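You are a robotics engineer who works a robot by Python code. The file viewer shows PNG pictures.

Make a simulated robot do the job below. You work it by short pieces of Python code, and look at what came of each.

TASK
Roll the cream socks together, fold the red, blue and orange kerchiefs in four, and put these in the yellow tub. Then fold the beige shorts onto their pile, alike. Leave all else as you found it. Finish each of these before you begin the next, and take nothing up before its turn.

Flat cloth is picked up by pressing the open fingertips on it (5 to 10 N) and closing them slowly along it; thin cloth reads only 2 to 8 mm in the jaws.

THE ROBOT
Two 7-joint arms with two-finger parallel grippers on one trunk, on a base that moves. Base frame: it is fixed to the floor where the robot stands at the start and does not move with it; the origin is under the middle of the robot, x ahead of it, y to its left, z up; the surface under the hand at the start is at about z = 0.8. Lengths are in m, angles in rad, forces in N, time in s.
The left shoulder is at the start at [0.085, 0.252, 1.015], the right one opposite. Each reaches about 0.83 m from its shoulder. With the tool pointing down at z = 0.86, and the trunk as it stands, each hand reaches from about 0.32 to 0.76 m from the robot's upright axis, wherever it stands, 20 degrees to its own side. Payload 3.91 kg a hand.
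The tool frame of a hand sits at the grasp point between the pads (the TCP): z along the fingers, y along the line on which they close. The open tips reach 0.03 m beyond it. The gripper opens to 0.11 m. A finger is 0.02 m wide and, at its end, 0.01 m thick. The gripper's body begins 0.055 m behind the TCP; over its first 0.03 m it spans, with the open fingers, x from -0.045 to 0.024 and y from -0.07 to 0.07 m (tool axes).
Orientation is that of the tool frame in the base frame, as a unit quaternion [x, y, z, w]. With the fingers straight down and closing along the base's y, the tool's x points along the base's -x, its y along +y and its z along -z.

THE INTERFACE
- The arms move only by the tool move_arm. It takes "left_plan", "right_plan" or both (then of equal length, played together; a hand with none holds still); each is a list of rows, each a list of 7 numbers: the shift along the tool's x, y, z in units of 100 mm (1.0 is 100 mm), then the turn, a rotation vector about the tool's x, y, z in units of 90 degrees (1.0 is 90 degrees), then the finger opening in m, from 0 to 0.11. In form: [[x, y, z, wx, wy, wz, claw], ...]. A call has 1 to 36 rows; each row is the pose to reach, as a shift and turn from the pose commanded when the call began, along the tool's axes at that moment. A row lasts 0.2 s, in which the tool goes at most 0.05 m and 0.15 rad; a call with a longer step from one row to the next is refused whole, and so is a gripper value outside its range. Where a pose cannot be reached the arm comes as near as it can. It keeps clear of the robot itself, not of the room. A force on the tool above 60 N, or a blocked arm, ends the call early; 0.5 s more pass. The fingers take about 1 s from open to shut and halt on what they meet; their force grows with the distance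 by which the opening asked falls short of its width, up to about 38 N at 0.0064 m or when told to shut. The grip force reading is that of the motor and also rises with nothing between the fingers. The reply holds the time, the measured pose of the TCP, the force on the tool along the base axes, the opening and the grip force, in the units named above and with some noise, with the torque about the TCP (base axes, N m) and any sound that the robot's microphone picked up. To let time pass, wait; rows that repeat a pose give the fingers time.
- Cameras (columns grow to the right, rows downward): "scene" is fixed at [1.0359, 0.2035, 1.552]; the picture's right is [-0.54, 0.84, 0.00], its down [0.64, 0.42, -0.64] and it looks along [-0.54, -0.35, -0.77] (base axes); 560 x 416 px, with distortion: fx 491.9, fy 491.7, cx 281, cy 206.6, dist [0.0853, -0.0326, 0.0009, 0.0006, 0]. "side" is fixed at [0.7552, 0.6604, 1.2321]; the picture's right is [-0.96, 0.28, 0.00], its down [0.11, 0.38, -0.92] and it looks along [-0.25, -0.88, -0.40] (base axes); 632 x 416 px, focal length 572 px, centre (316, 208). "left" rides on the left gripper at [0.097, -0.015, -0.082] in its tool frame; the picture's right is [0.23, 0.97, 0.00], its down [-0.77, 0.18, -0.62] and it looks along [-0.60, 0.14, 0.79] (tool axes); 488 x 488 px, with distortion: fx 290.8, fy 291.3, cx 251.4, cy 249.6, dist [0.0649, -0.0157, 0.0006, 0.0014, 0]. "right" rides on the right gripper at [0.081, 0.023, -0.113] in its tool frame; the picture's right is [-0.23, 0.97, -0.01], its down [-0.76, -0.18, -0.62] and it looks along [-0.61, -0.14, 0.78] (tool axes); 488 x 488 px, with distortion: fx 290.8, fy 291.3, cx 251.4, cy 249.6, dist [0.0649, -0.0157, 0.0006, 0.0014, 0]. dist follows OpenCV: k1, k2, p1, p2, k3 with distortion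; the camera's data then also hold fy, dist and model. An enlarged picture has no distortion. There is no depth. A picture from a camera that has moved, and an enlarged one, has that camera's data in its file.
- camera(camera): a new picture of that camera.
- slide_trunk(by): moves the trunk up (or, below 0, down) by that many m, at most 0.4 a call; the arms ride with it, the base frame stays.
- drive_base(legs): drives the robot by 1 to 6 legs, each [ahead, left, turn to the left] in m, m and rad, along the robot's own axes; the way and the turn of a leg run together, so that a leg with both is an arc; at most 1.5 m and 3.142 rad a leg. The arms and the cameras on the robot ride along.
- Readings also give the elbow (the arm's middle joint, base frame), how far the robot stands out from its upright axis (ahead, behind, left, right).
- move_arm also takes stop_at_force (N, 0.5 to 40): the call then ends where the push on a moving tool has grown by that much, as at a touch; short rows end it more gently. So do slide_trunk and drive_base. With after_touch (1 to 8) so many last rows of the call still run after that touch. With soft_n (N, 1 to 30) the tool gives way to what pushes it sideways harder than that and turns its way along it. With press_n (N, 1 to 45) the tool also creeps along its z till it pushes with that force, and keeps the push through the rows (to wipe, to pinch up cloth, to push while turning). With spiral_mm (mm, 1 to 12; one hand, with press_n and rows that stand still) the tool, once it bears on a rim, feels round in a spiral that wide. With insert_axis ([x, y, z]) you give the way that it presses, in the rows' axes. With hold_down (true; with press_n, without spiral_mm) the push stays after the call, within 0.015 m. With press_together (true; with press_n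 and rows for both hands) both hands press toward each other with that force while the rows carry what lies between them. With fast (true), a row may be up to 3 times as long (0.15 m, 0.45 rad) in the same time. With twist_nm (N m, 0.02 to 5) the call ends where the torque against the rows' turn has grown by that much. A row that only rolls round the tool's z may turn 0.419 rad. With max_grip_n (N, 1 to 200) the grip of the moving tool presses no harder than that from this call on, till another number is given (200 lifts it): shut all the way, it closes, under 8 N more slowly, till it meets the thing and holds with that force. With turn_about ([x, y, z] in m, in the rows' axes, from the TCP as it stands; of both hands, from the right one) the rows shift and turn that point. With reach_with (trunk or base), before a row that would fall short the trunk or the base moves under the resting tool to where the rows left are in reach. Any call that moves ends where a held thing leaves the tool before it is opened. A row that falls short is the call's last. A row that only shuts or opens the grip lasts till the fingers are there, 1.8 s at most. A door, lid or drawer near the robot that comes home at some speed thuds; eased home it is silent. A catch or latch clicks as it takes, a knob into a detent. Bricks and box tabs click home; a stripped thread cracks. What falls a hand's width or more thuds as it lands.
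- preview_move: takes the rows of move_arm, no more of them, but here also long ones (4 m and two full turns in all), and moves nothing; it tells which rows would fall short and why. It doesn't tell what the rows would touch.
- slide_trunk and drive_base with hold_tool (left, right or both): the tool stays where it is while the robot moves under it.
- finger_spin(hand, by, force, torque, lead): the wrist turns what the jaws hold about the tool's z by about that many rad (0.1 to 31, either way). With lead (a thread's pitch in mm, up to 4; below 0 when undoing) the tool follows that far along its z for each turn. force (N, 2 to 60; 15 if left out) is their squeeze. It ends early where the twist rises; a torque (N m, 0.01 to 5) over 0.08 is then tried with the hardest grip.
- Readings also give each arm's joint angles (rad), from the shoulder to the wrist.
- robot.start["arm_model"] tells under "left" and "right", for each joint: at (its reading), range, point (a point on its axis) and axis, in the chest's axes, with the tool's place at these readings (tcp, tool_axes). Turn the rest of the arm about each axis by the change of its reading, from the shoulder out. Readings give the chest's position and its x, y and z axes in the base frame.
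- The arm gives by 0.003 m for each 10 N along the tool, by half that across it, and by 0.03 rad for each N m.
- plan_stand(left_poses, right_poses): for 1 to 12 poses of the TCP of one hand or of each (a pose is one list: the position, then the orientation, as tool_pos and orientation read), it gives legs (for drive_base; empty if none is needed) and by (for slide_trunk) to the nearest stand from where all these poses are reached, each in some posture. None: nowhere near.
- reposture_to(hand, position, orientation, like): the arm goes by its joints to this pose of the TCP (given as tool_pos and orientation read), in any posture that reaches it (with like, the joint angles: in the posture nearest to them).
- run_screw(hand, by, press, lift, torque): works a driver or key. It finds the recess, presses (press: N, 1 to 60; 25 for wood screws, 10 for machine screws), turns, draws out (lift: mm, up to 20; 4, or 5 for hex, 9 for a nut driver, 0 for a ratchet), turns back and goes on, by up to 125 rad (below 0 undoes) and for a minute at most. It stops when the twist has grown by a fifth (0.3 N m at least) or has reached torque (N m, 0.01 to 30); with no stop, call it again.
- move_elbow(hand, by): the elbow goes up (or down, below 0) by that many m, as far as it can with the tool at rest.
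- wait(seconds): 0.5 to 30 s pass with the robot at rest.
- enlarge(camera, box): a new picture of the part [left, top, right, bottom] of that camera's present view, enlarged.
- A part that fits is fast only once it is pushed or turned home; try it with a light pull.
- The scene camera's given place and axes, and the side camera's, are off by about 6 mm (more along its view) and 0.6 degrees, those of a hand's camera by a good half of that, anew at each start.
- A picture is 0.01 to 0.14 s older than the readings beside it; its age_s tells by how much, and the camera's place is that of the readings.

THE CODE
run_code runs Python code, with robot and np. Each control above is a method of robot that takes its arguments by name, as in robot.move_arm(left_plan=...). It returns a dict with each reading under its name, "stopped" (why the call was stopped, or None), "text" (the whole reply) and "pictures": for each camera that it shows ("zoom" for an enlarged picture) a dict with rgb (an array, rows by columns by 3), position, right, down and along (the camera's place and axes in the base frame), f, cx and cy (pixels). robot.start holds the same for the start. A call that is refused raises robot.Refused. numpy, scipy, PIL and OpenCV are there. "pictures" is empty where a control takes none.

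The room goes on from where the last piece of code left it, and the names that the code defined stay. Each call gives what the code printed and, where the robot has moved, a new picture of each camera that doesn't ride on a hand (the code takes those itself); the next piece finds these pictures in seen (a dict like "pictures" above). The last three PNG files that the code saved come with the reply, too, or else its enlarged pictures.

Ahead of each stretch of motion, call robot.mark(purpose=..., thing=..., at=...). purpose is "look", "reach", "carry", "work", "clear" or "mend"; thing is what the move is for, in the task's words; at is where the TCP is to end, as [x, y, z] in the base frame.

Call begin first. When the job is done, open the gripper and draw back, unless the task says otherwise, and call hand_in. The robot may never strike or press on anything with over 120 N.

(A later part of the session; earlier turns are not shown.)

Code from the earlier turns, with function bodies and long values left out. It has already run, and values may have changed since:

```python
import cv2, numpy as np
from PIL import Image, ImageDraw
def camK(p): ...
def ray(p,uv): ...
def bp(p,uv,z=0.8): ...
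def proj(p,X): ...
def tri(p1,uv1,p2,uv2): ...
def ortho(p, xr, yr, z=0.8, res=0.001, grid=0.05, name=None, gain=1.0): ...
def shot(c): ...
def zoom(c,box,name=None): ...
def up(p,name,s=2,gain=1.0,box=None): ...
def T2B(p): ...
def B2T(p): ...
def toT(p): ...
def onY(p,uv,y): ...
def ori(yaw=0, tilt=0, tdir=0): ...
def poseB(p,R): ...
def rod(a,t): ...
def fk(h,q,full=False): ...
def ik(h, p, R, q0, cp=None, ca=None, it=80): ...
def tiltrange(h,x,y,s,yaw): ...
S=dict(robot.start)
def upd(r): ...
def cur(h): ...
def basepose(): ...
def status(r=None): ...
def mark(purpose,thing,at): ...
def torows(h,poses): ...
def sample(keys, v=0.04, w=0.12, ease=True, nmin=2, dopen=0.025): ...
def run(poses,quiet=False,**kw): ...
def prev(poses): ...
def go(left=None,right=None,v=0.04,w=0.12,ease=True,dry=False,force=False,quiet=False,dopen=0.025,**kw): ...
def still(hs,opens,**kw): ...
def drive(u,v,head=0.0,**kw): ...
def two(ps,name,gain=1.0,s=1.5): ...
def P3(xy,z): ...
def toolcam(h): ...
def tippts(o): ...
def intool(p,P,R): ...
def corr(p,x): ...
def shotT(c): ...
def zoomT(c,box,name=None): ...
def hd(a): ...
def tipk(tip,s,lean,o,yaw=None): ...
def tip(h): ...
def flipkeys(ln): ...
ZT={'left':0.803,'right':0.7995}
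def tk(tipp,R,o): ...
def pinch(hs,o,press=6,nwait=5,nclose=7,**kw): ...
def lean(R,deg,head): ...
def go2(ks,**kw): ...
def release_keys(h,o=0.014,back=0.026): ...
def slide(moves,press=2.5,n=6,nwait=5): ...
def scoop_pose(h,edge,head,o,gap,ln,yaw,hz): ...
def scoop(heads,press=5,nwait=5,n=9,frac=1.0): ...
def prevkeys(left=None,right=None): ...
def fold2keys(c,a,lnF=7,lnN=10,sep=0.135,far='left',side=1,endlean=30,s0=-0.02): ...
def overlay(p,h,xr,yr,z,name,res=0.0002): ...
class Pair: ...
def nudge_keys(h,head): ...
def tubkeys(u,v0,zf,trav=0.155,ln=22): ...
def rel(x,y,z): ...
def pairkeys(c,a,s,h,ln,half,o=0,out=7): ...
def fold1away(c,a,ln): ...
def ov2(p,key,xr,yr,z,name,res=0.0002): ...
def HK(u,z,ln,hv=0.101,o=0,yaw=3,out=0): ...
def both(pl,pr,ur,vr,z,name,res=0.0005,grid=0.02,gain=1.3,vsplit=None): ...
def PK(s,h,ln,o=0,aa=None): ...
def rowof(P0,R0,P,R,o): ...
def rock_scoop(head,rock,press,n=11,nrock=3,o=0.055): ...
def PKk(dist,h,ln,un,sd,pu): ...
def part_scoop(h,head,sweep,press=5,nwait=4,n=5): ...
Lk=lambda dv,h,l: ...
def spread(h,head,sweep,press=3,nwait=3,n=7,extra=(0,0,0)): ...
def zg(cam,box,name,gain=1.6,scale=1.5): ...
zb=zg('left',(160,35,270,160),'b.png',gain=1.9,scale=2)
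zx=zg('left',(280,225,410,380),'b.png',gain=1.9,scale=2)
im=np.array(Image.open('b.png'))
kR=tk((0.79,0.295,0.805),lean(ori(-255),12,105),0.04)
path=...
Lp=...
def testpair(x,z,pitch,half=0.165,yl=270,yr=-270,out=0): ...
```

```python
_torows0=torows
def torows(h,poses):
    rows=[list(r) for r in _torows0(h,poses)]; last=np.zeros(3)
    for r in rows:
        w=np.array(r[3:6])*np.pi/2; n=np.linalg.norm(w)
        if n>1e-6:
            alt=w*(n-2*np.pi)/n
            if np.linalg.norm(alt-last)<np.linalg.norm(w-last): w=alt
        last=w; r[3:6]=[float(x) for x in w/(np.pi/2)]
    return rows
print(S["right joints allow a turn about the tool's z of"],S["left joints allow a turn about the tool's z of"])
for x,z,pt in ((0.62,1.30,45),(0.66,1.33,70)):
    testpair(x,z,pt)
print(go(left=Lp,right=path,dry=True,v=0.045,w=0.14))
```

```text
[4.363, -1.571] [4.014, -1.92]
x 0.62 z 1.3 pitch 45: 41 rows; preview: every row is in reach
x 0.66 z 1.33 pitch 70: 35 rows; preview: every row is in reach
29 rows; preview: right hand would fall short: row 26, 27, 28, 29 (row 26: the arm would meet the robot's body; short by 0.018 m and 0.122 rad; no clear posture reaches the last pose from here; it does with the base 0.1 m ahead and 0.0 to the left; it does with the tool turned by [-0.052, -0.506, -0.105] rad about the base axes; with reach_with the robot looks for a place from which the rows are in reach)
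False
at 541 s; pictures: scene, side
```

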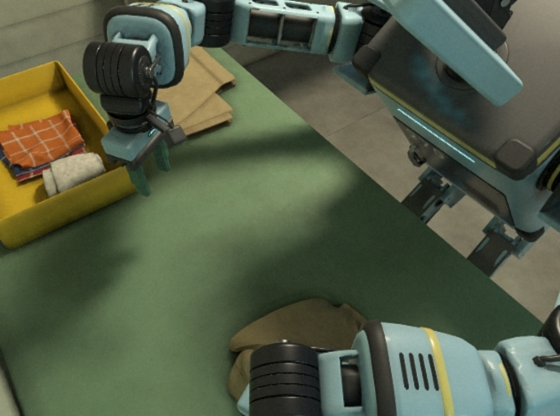

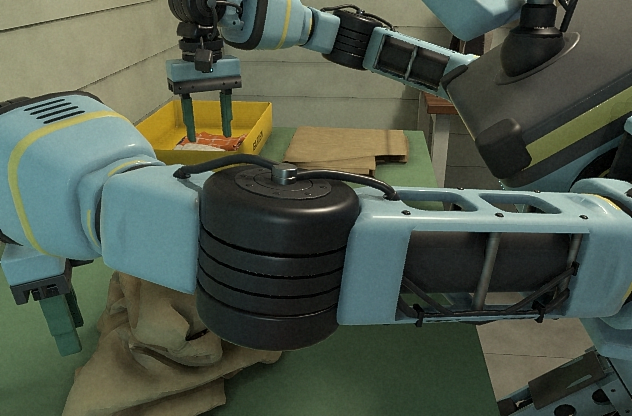

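```python
mark('reach','beige shorts',(0.767,0.412,0.835))
drive(0.198,0.285,hold_tool='left')
W1=np.array([0.7805,0.4076,0]); c1_=W1+0.010*hd(210)+0.011*hd(118)
kL=tk(P3(c1_,ZT['left']+0.014),lean(ori(208,6,208),2,118),0.037)
kRm=tk((0.79,0.10,0.945),ori(-150),0.045)
go(left=[tk(P3(c1_+0.003*hd(30),0.845),kL[1],0.037),kL],v=0.018)
pl=shotT('left')
im=np.clip(pl['rgb'].astype(float)*1.5,0,255).astype(np.uint8); Image.fromarray(im).resize((976,976),Image.LANCZOS).save('a.png')
overlay(pl,'left',(0.71,0.83),(0.34,0.49),0.806,'b.png')
```

```text
left p [0.7714 0.4146 0.8919] z [-0.09 -0.05 -0.99] yaw -156.2 open 0.0365 grip 0.0 F [-1.3 -0.3 -0.6] elb [0.59 0.66 1.07]
right p [0.796  0.0515 0.9754] z [-0.02 -0.01 -1.  ] yaw -59.7 open 0.05 grip 0.1 F [ 3.4  0.1 -2.4] elb [ 0.57 -0.13  1.09]
t 544.2 base [ 0.193  0.28  -0.003]
5 rows; preview: every row is in reach
left p [0.77   0.4132 0.8465] z [-0.11 -0.02 -0.99] yaw -151.8 open 0.0365 grip 0.1 F [-1.2  0.1 -0.2] elb [0.59 0.65 1.05]
right p [0.796  0.0514 0.9754] z [-0.02 -0.01 -1.  ] yaw -59.7 open 0.05 grip 0.0 F [ 3.4 -0.2 -2.4] elb [ 0.57 -0.13  1.09]
t 545.7 base [ 0.193  0.28  -0.003]
at 546 s; pictures: scene, side, a.png, b.png
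```

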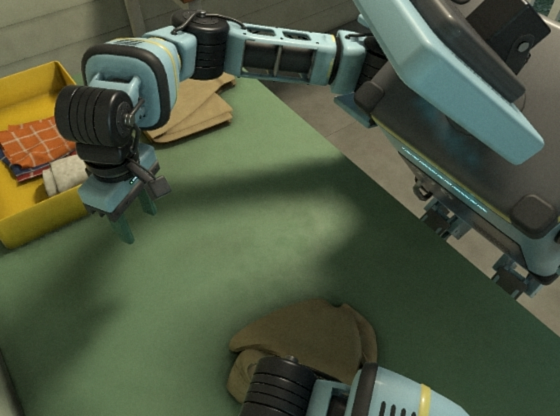

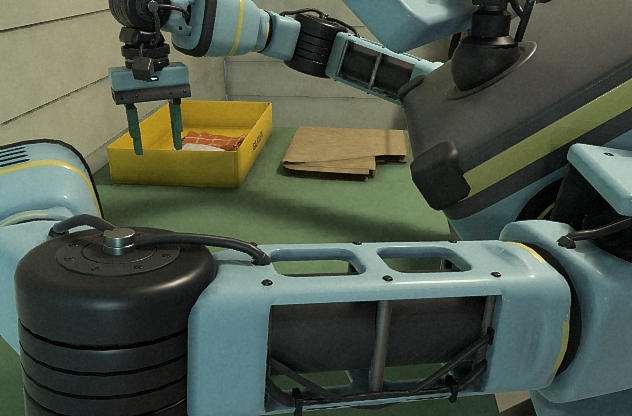

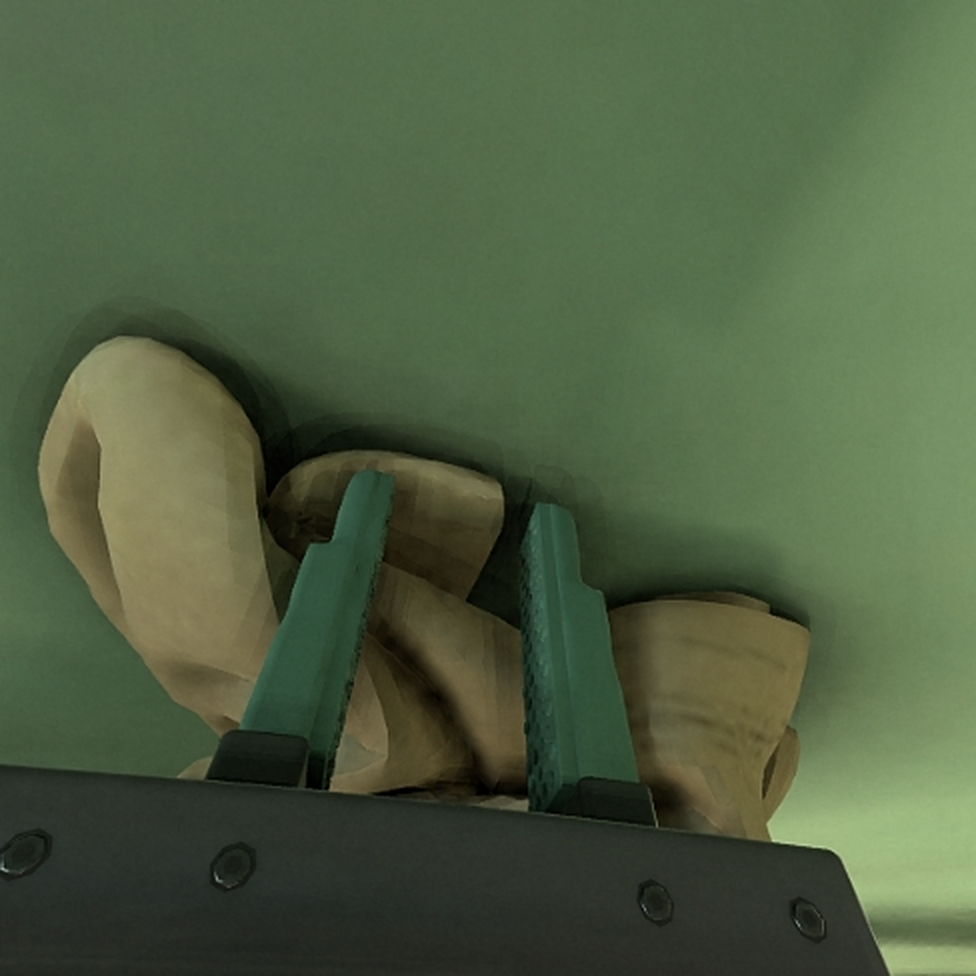

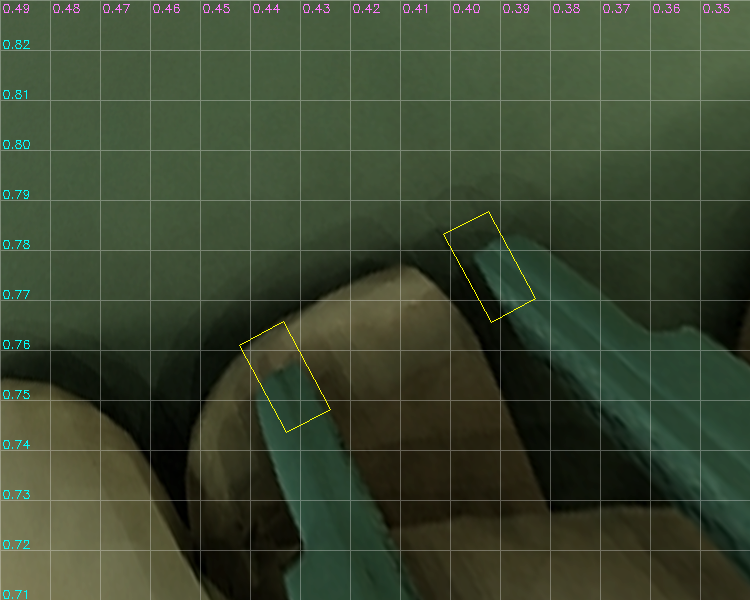

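```python
r=scoop({'left':118},press=6,nwait=6,n=8)
pl=shotT('left'); z1=zoomT('left',(130,150,350,350),'b.png')
def twog(ps,name,g=1.5):
    ims=[Image.fromarray(np.clip(p['rgb'].astype(float)*g,0,255).astype(np.uint8)) for p in ps]
    ims=[im.resize((int(im.size[0]*732/im.size[1]),732),Image.LANCZOS) for im in ims]
    W_=sum(im.size[0]+4 for im in ims); out=Image.new('RGB',(W_,732)); x=0
    for im in ims: out.paste(im,(x,0)); x+=im.size[0]+4
    out.save(name)
twog([pl,z1],'c.png')
```

```text
left p [0.7603 0.4281 0.836 ] z [-0.11 -0.02 -0.99] yaw -151.9 open 0.0032 grip 38.0 F [-0.7 -1.7  5.3] elb [0.58 0.67 1.04]
right p [0.7957 0.0513 0.9755] z [-0.02 -0.01 -1.  ] yaw -59.7 open 0.05 grip 0.1 F [ 3.3  0.1 -2.4] elb [ 0.57 -0.13  1.09]
t 549.0 base [ 0.193  0.28  -0.003]
at 549 s; pictures: scene, side, b.png, c.png
```

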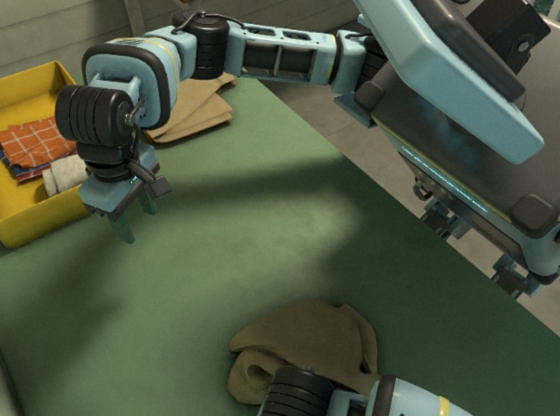

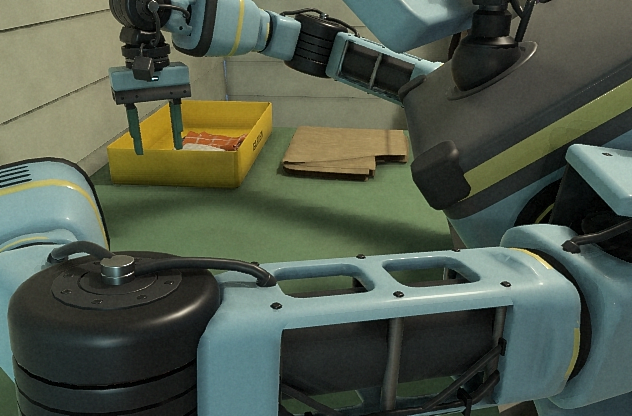

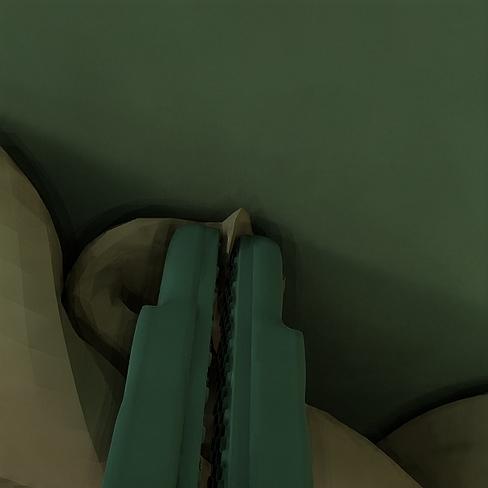

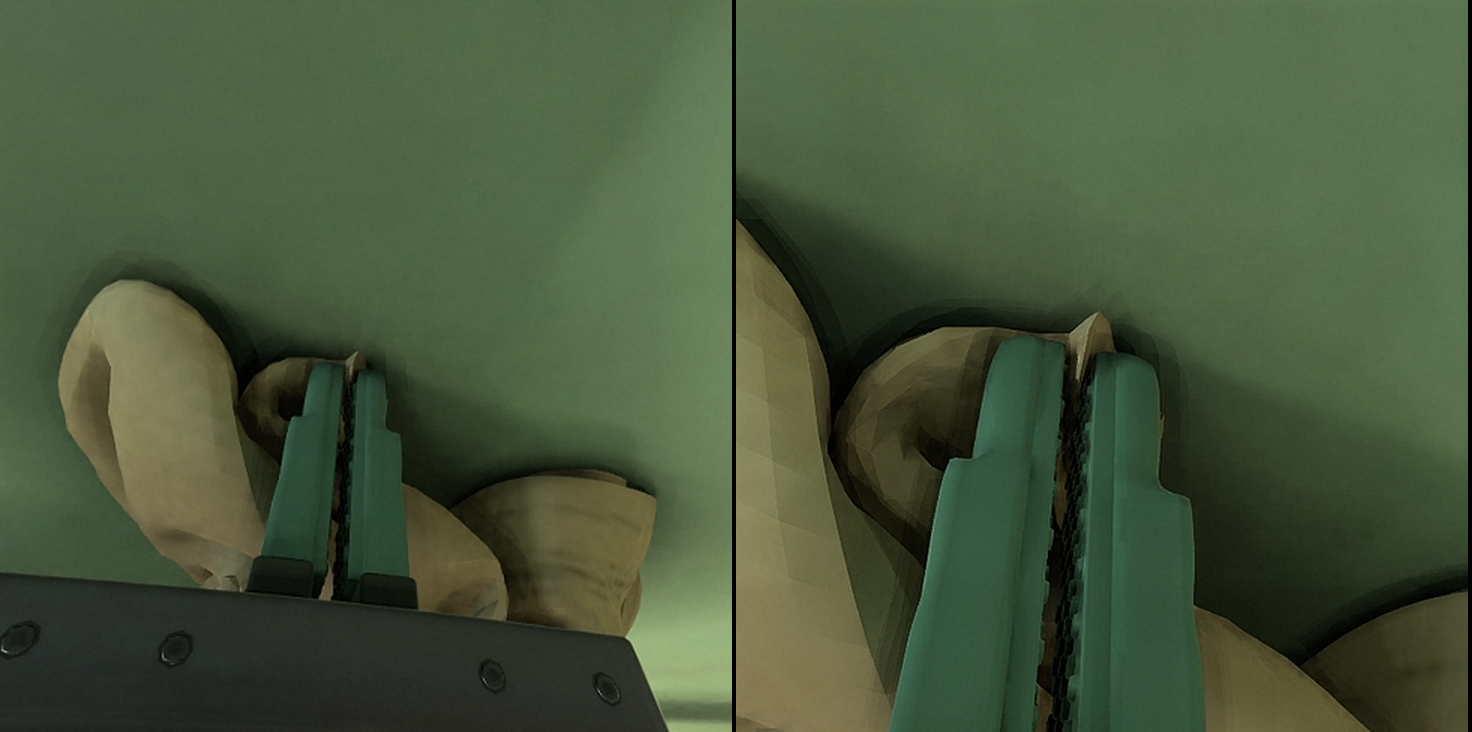

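```python
tl=tip('left'); Rl=cur('left')[1]
RW=lean(ori(-255),8,105)
path=[tk((0.81,0.12,0.94),ori(-125),0.046),tk((0.82,0.19,0.925),ori(-195,3,90),0.044),tk((0.812,0.283,0.875),RW,0.042)]
Lp=[tk(tl+[0.001,0.001,0.004],Rl,0),tk(tl+[0.004,0.003,0.008],Rl,0),tk(tl+[0.008,0.005,0.012],Rl,0)]
mark('reach','beige shorts',path[-1][0])
go(left=Lp,right=path,v=0.035,w=0.142)
pr=shotT('right'); z1=zoomT('right',(120,70,380,330),'b.png'); twog([pr,z1],'c.png')
overlay(pr,'right',(0.73,0.86),(0.22,0.37),0.806,'b.png')
```

```text
26 rows; preview: every row is in reach
left p [0.7677 0.4335 0.8453] z [-0.11 -0.02 -0.99] yaw -151.9 open 0.003 grip 38.3 F [-1.3 -0.5 -0.3] elb [0.58 0.67 1.05]
right p [0.8138 0.2788 0.9044] z [-0.03  0.13 -0.99] yaw -255.2 open 0.0423 grip 0.1 F [ 5.7 -0.5 -3.3] elb [0.61 0.03 1.08]
t 554.7 base [ 0.193  0.28  -0.003]
at 555 s; pictures: scene, side, c.png, b.png
```

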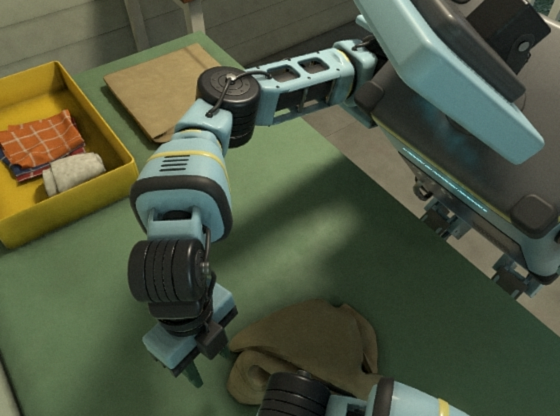

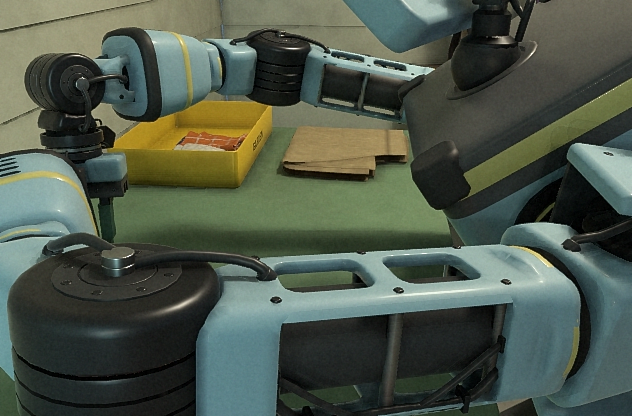

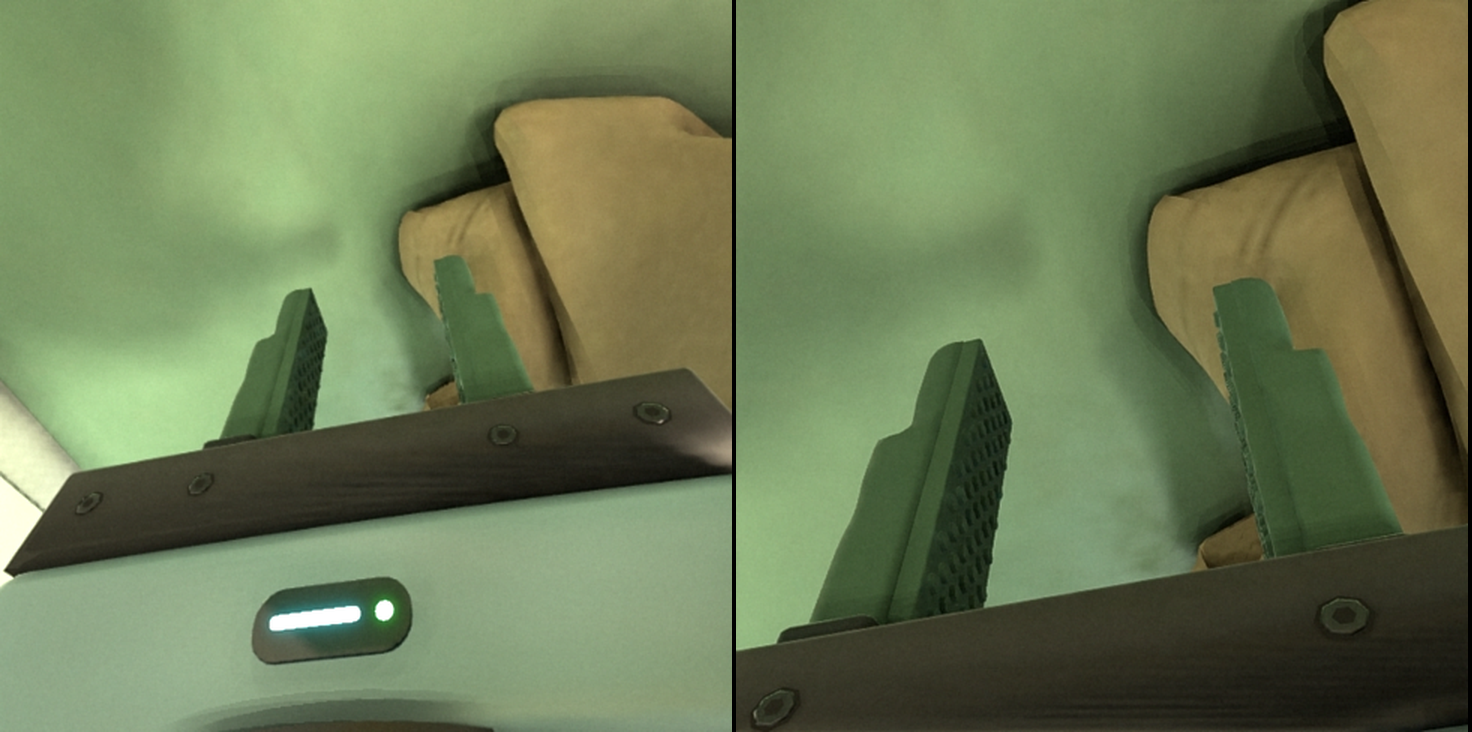

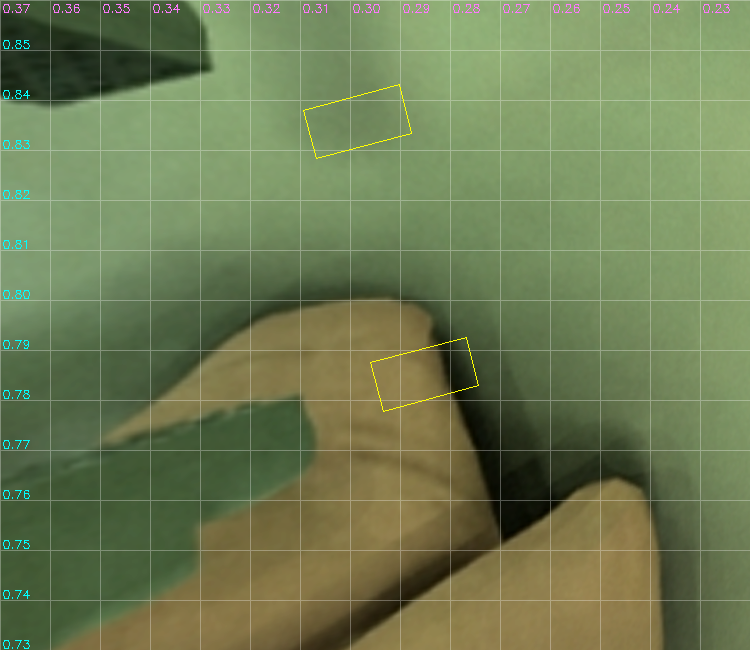

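```python
c2_=np.array([0.7955,0.292,0]); RW2=lean(lean(ori(-255),6,105),3,195)
kR=tk(P3(c2_,ZT['right']+0.010),RW2,0.042)
mark('reach','beige shorts',kR[0])
go(right=[tk(P3(c2_+0.004*hd(15),0.84),RW2,0.042),kR],v=0.016,max_grip_n=200)
pr0=shotT('right'); pl0=shotT('left')
twog([zoomT('right',(120,70,380,330),'b.png'),zoomT('left',(290,230,488,428),'a.png')],'c.png')
```

```text
6 rows; preview: every row is in reach
left p [0.7678 0.4337 0.8453] z [-0.11 -0.02 -0.99] yaw -151.9 open 0.003 grip 37.9 F [-1.1 -0.5 -0.2] elb [0.58 0.67 1.05]
right p [0.7973 0.2891 0.8397] z [-0.08  0.09 -0.99] yaw -254.8 open 0.0423 grip 0.1 F [ 5.2 -0.4 -3. ] elb [0.61 0.04 1.05]
t 556.1 base [ 0.193  0.28  -0.003]
at 556 s; pictures: scene, side, b.png, a.png, c.png
```

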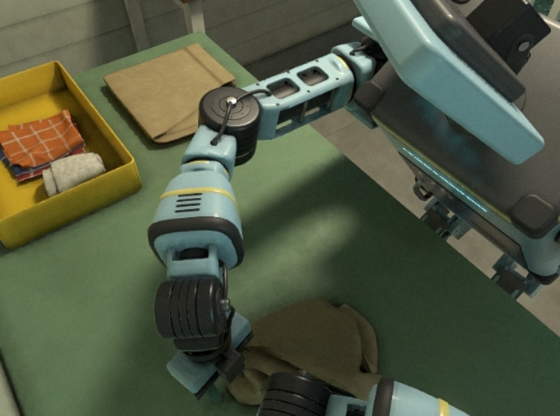

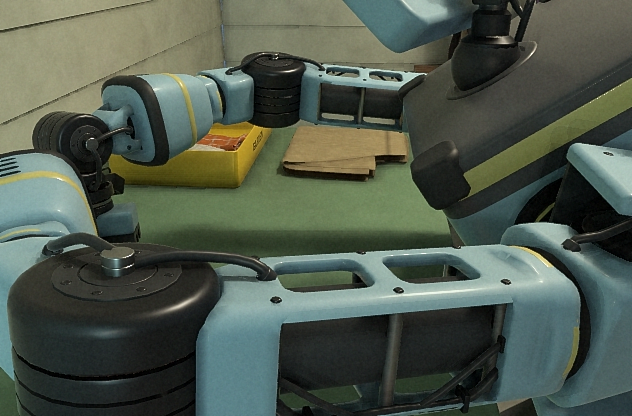

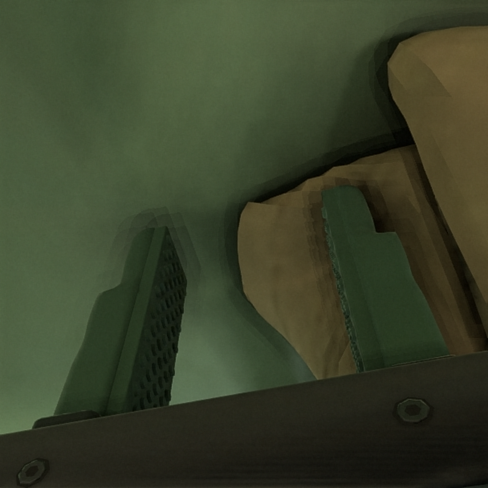

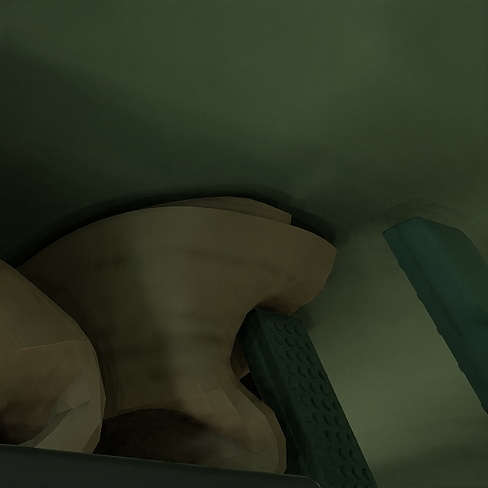

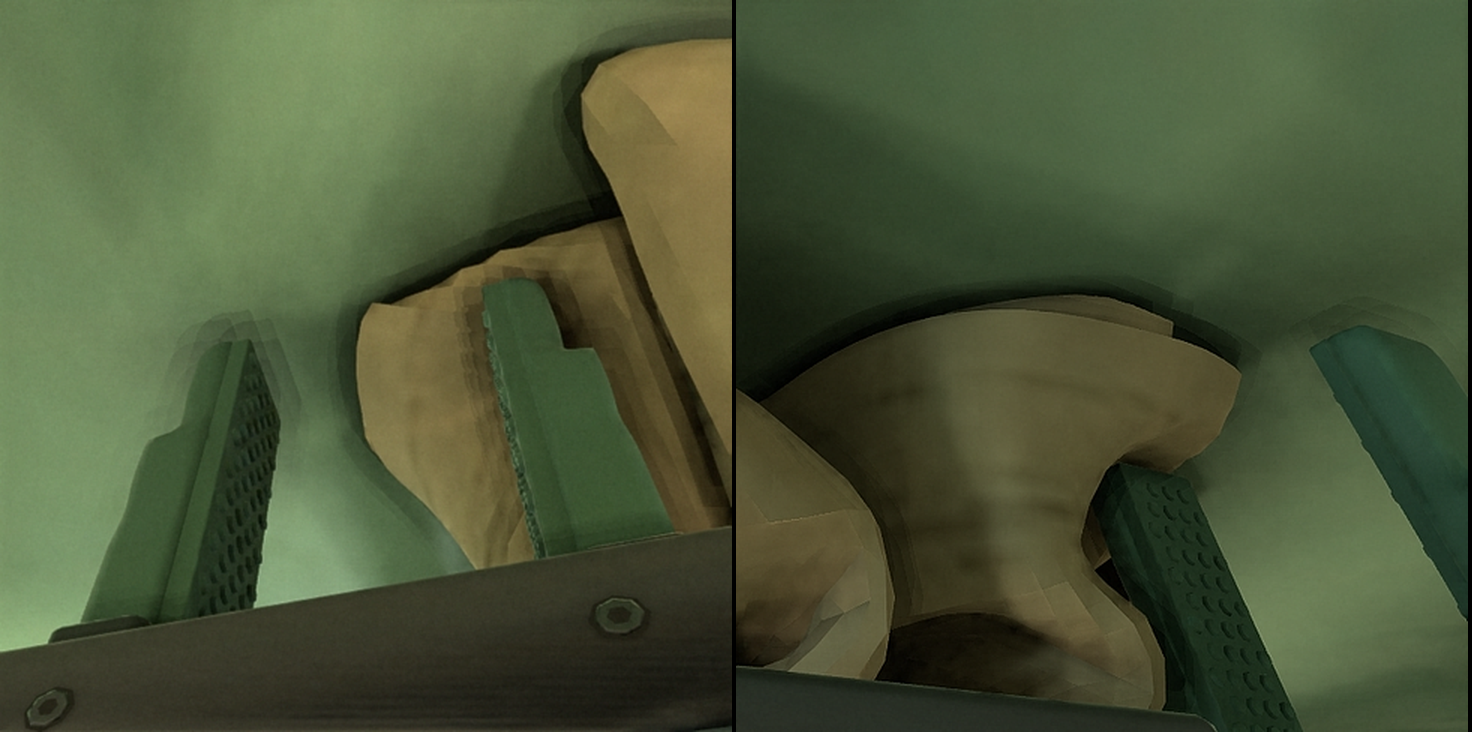

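```python
r=scoop({'right':195},press=6,nwait=4,n=9)
twog([zoomT('right',(120,70,380,330),'b.png'),zoomT('left',(290,230,488,428),'a.png')],'c.png')
```

```text
left p [0.7675 0.4338 0.8454] z [-0.11 -0.02 -0.99] yaw -151.9 open 0.003 grip 38.4 F [-1.3 -0.9 -0.4] elb [0.58 0.67 1.05]
right p [0.7766 0.2861 0.8323] z [-0.08  0.1  -0.99] yaw -254.9 open 0.0045 grip 10.7 F [7.5 1.1 4.6] elb [0.61 0.02 1.04]
t 559.4 base [ 0.193  0.28  -0.003]
at 559 s; pictures: scene, side, b.png, a.png, c.png
```

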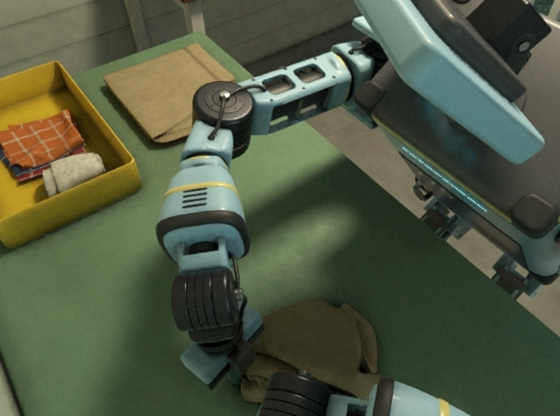

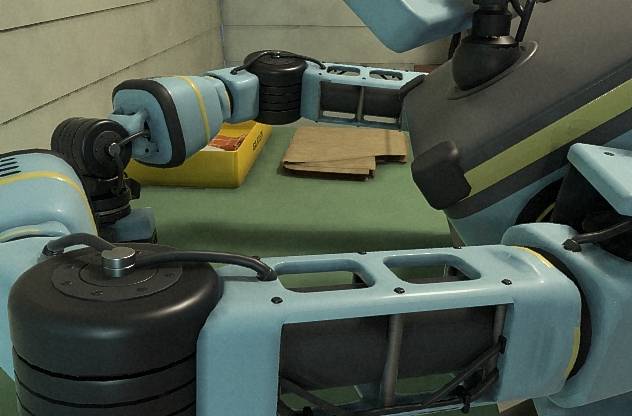

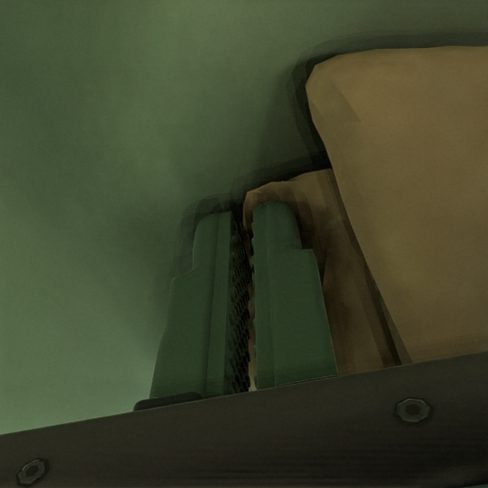

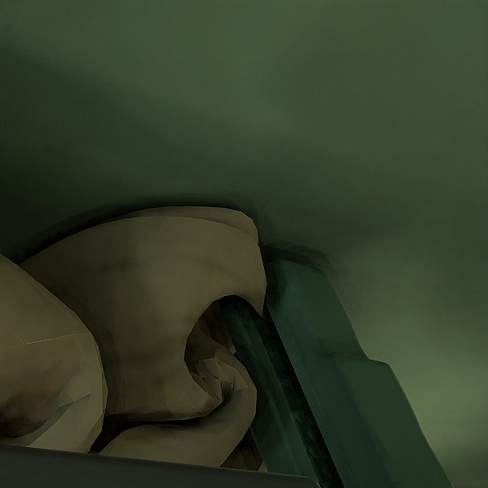

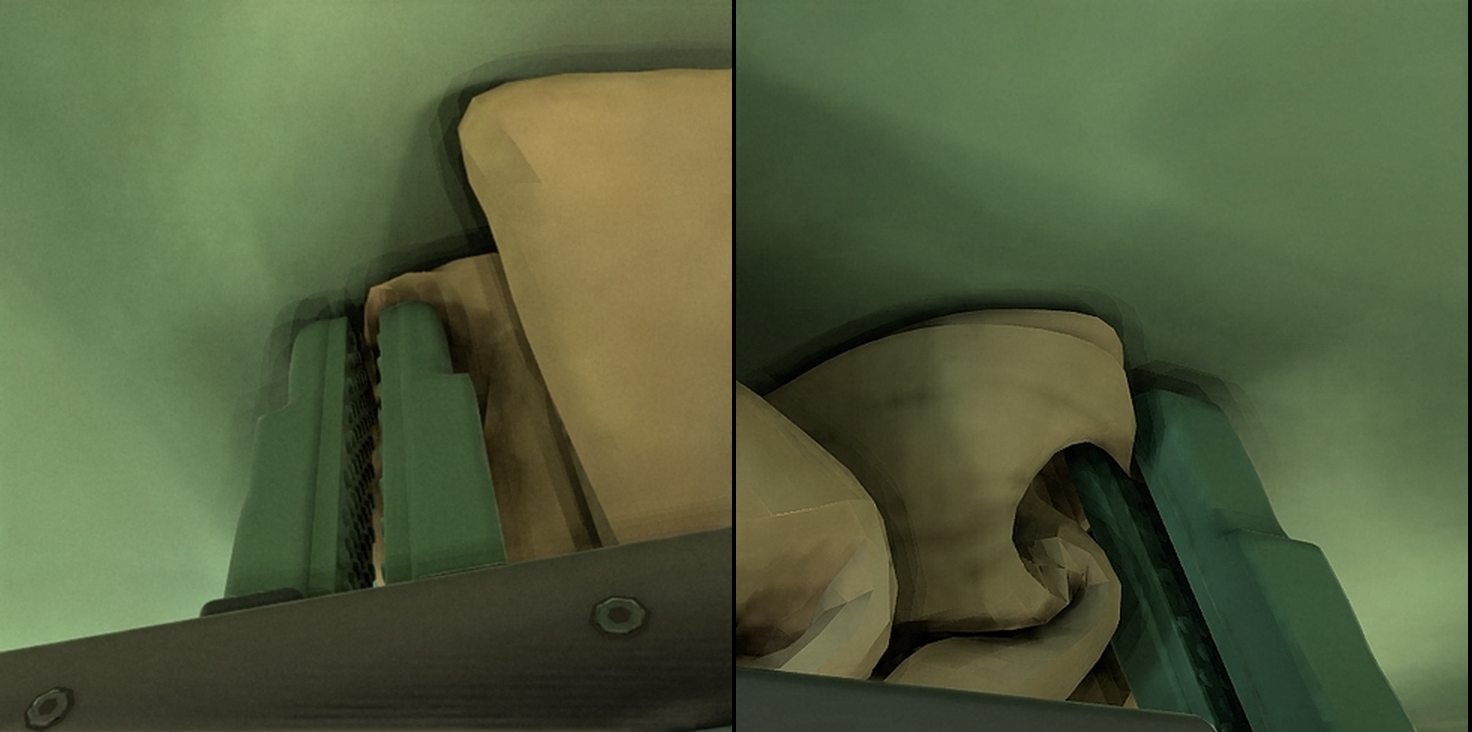

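```python
vc=0.285
def SK(u,z,pitch,half,o=0,out=0,dv=0):
    return (tk((u,vc+dv+half,z+0.002),lean(ori(270,out,-90),pitch,0),o),tk((u,vc+dv-half,z),lean(ori(-270,out,90),pitch,0),o))
tl,tr=tip('left'),tip('right')
L=[tk(tl+[0.012,0.002,0.04],ori(218,5,218),0),tk((0.795,0.445,0.96),ori(245,3,270),0),SK(0.80,1.10,15,0.15)[0]]
R=[tk(tr+[0.012,-0.012,0.05],ori(-257,5,100),0),tk((0.795,0.205,0.96),ori(-264,3,90),0),SK(0.80,1.10,15,0.15)[1]]
mark('work','beige shorts',R[-1][0])
go(left=L,right=R,v=[0.02,0.03,0.03],max_grip_n=200)
pl=shotT('left'); pr=shotT('right'); twog([pl,pr],'c.png')
```

```text
14 rows; preview: every row is in reach
left p [0.791  0.4308 1.1311] z [ 0.26 -0.02 -0.97] yaw -90.3 open 0.003 grip 38.5 F [ -1.  -13.9  -1.2] elb [0.54 0.64 1.19]
right p [0.7914 0.1417 1.1266] z [ 0.26  0.01 -0.97] yaw -269.6 open 0.0043 grip 9.5 F [ 4.8 14.1 -3.6] elb [ 0.55 -0.07  1.19]
t 562.6 base [ 0.193  0.28  -0.003]
at 564 s; pictures: scene, side, c.png
```

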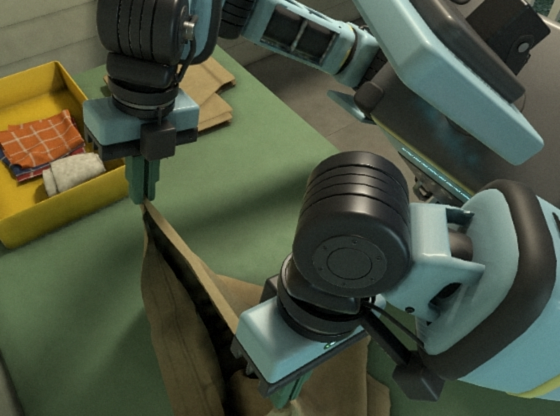

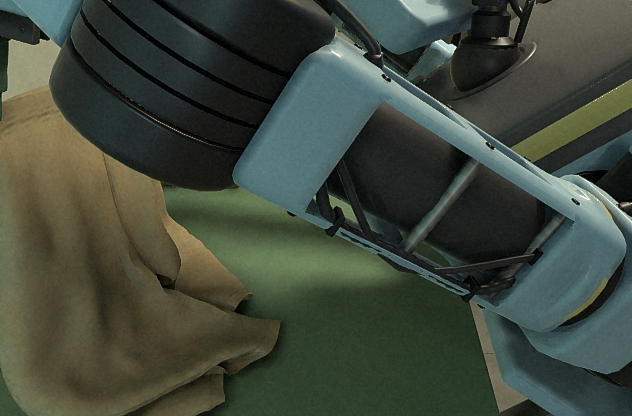

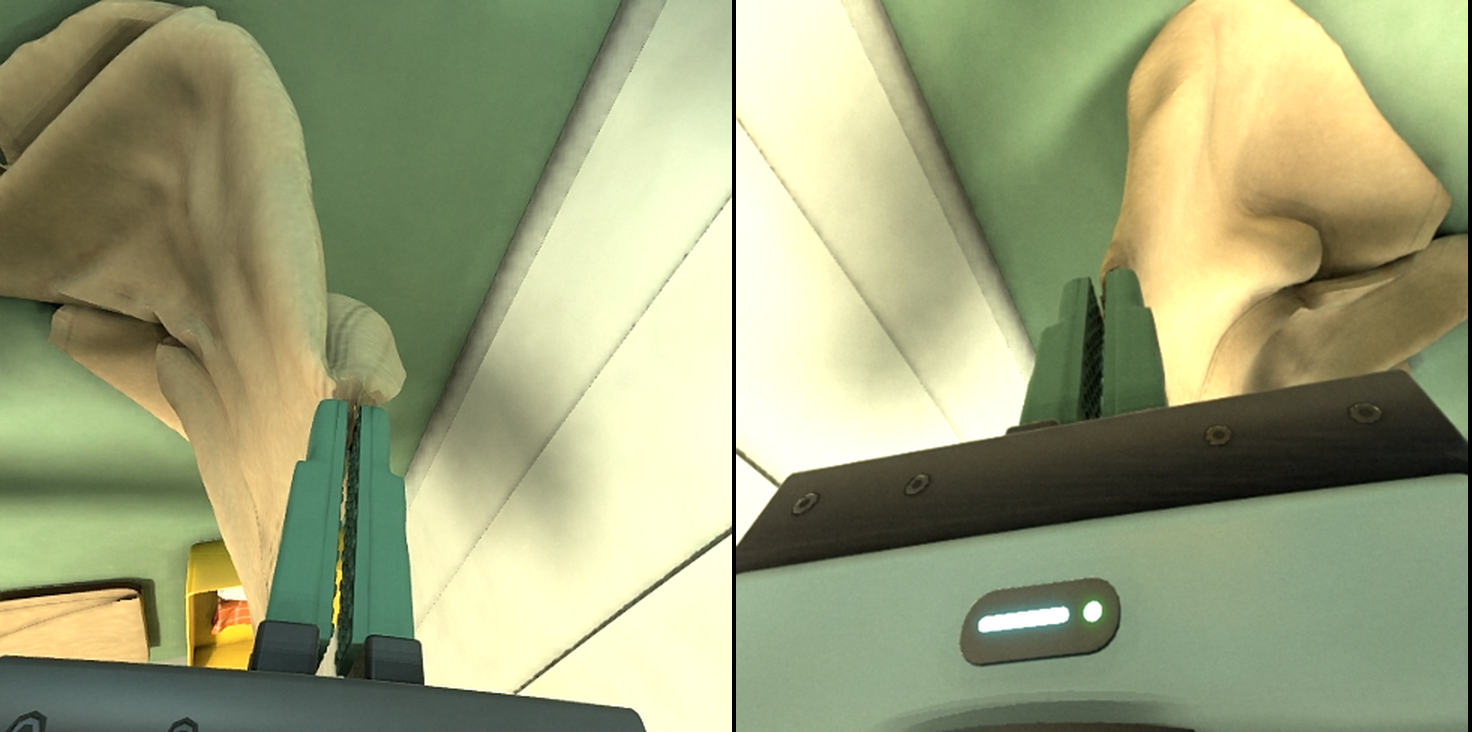

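```python
ks=[SK(0.80,1.13,20,0.139),SK(0.815,1.22,35,0.138),SK(0.83,1.31,50,0.138)]
mark('work','beige shorts',ks[-1][1][0])
go2(ks,v=[0.02,0.03,0.03])
pl=shotT('left'); pr=shotT('right'); twog([pl,pr],'c.png',g=1.1)
```

```text
9 rows; preview: every row is in reach
left p [0.8086 0.4249 1.3305] z [ 0.76  0.01 -0.65] yaw -90.3 open 0.003 grip 38.1 F [-0.9 -3.2 -1.3] elb [0.52 0.59 1.24]
right p [0.8077 0.1462 1.3288] z [ 0.76 -0.01 -0.65] yaw -269.2 open 0.004 grip 9.6 F [ 4.9  3.5 -3.7] elb [ 0.52 -0.03  1.24]
t 567.0 base [ 0.193  0.28  -0.003]
at 568 s; pictures: scene, side, c.png
```

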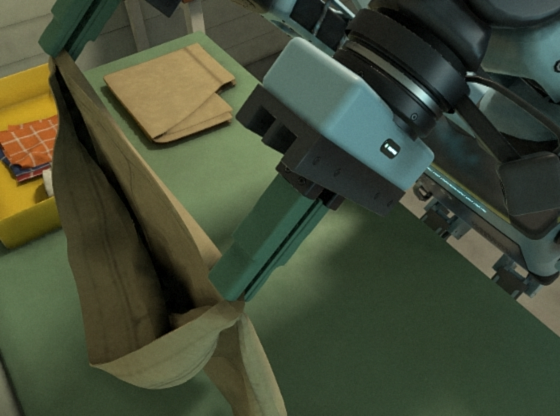

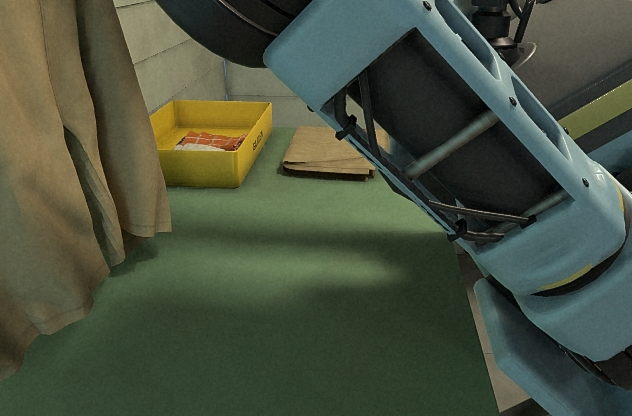

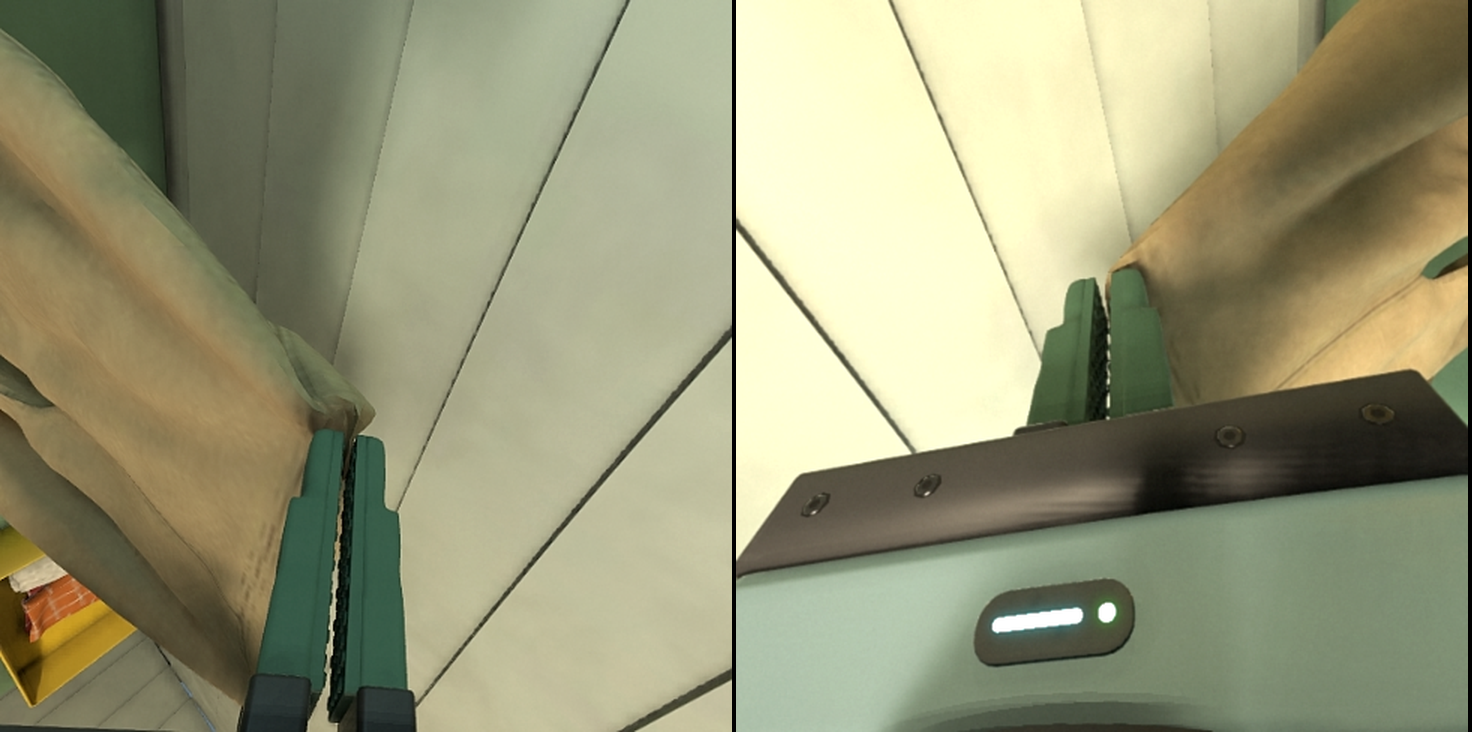

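```python
pr_=np.array([0.83,0.21,1.32]); rr=0.268
def arcL(ang,dv,o,lnn,pitch):
    c_=pr_-[0,dv,0]; a_=np.radians(ang)
    return (tk(c_+rr*np.array([0,np.cos(a_),-np.sin(a_)]),lean(ori(270,lnn,-90),pitch,0),o), tk(c_,lean(ori(-270),50,0),0))
ks=[arcL(20,0.04,0,12,42),arcL(42,0.02,0,26,30),arcL(62,0,0,40,20)]
last=ks[-1]; Rl=last[0][1]; z_=Rl.apply([0,0,1])
ks+= [((last[0][0]-0.012*z_,Rl,0.03),last[1]),((last[0][0]+[0,0.07,-0.02]-0.03*z_,Rl,0.06),last[1])]
print(go(left=[k[0] for k in ks],right=[k[1] for k in ks],dry=True,v=0.03))
```

```text
14 rows; preview: every row is in reach
True
at 573 s; pictures: scene, side
```

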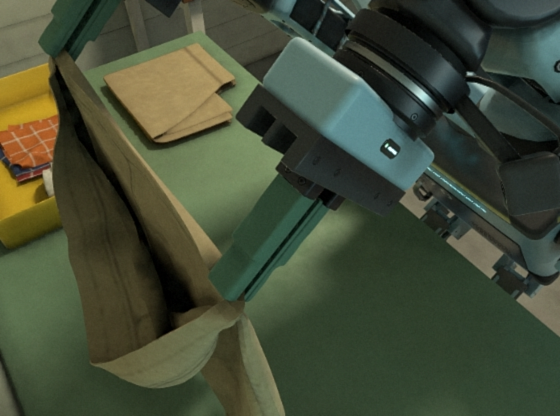

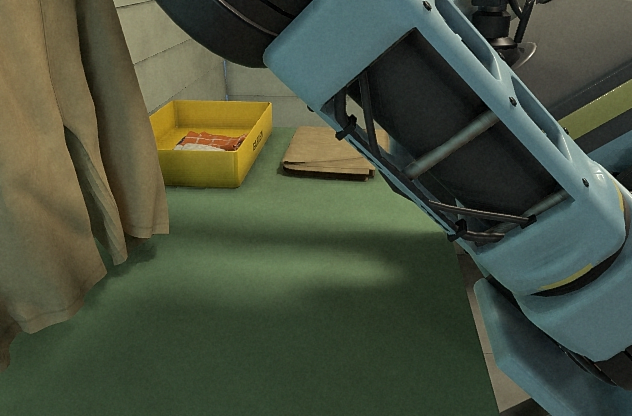

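```python
ps=shotT('scene'); tl,tr=tip('left'),tip('right'); print(tl,tr,proj(ps,np.array([tl,tr])))
for z in (1.30,1.27,1.24,1.21):
    C_=bp(ps,np.array([[90,364]]),z)[0]; print(z,C_.round(3),'to right',np.linalg.norm(C_-tr).round(3),'to left',np.linalg.norm(C_-tl).round(3))
za=zg('scene',(40,250,290,416),'a.png',gain=1.7); zb=zg('scene',(10,30,210,260),'b.png',gain=1.7)
zc=zg('right',(230,0,488,280),'c.png',gain=1.2)
```

```text
[0.8315203  0.42525687 1.31114752] [0.83062841 0.14577313 1.30940878] [[219.40485206 277.29781534]
 [ 49.96215299  50.77200146]]
1.3 [0.91  0.424 1.3  ] to right 0.29 to left 0.079
1.27 [0.912 0.407 1.27 ] to right 0.277 to left 0.092
1.24 [0.915 0.39  1.24 ] to right 0.268 to left 0.115
1.21 [0.917 0.373 1.21 ] to right 0.263 to left 0.142
at 575 s; pictures: a.png, b.png, c.png
```

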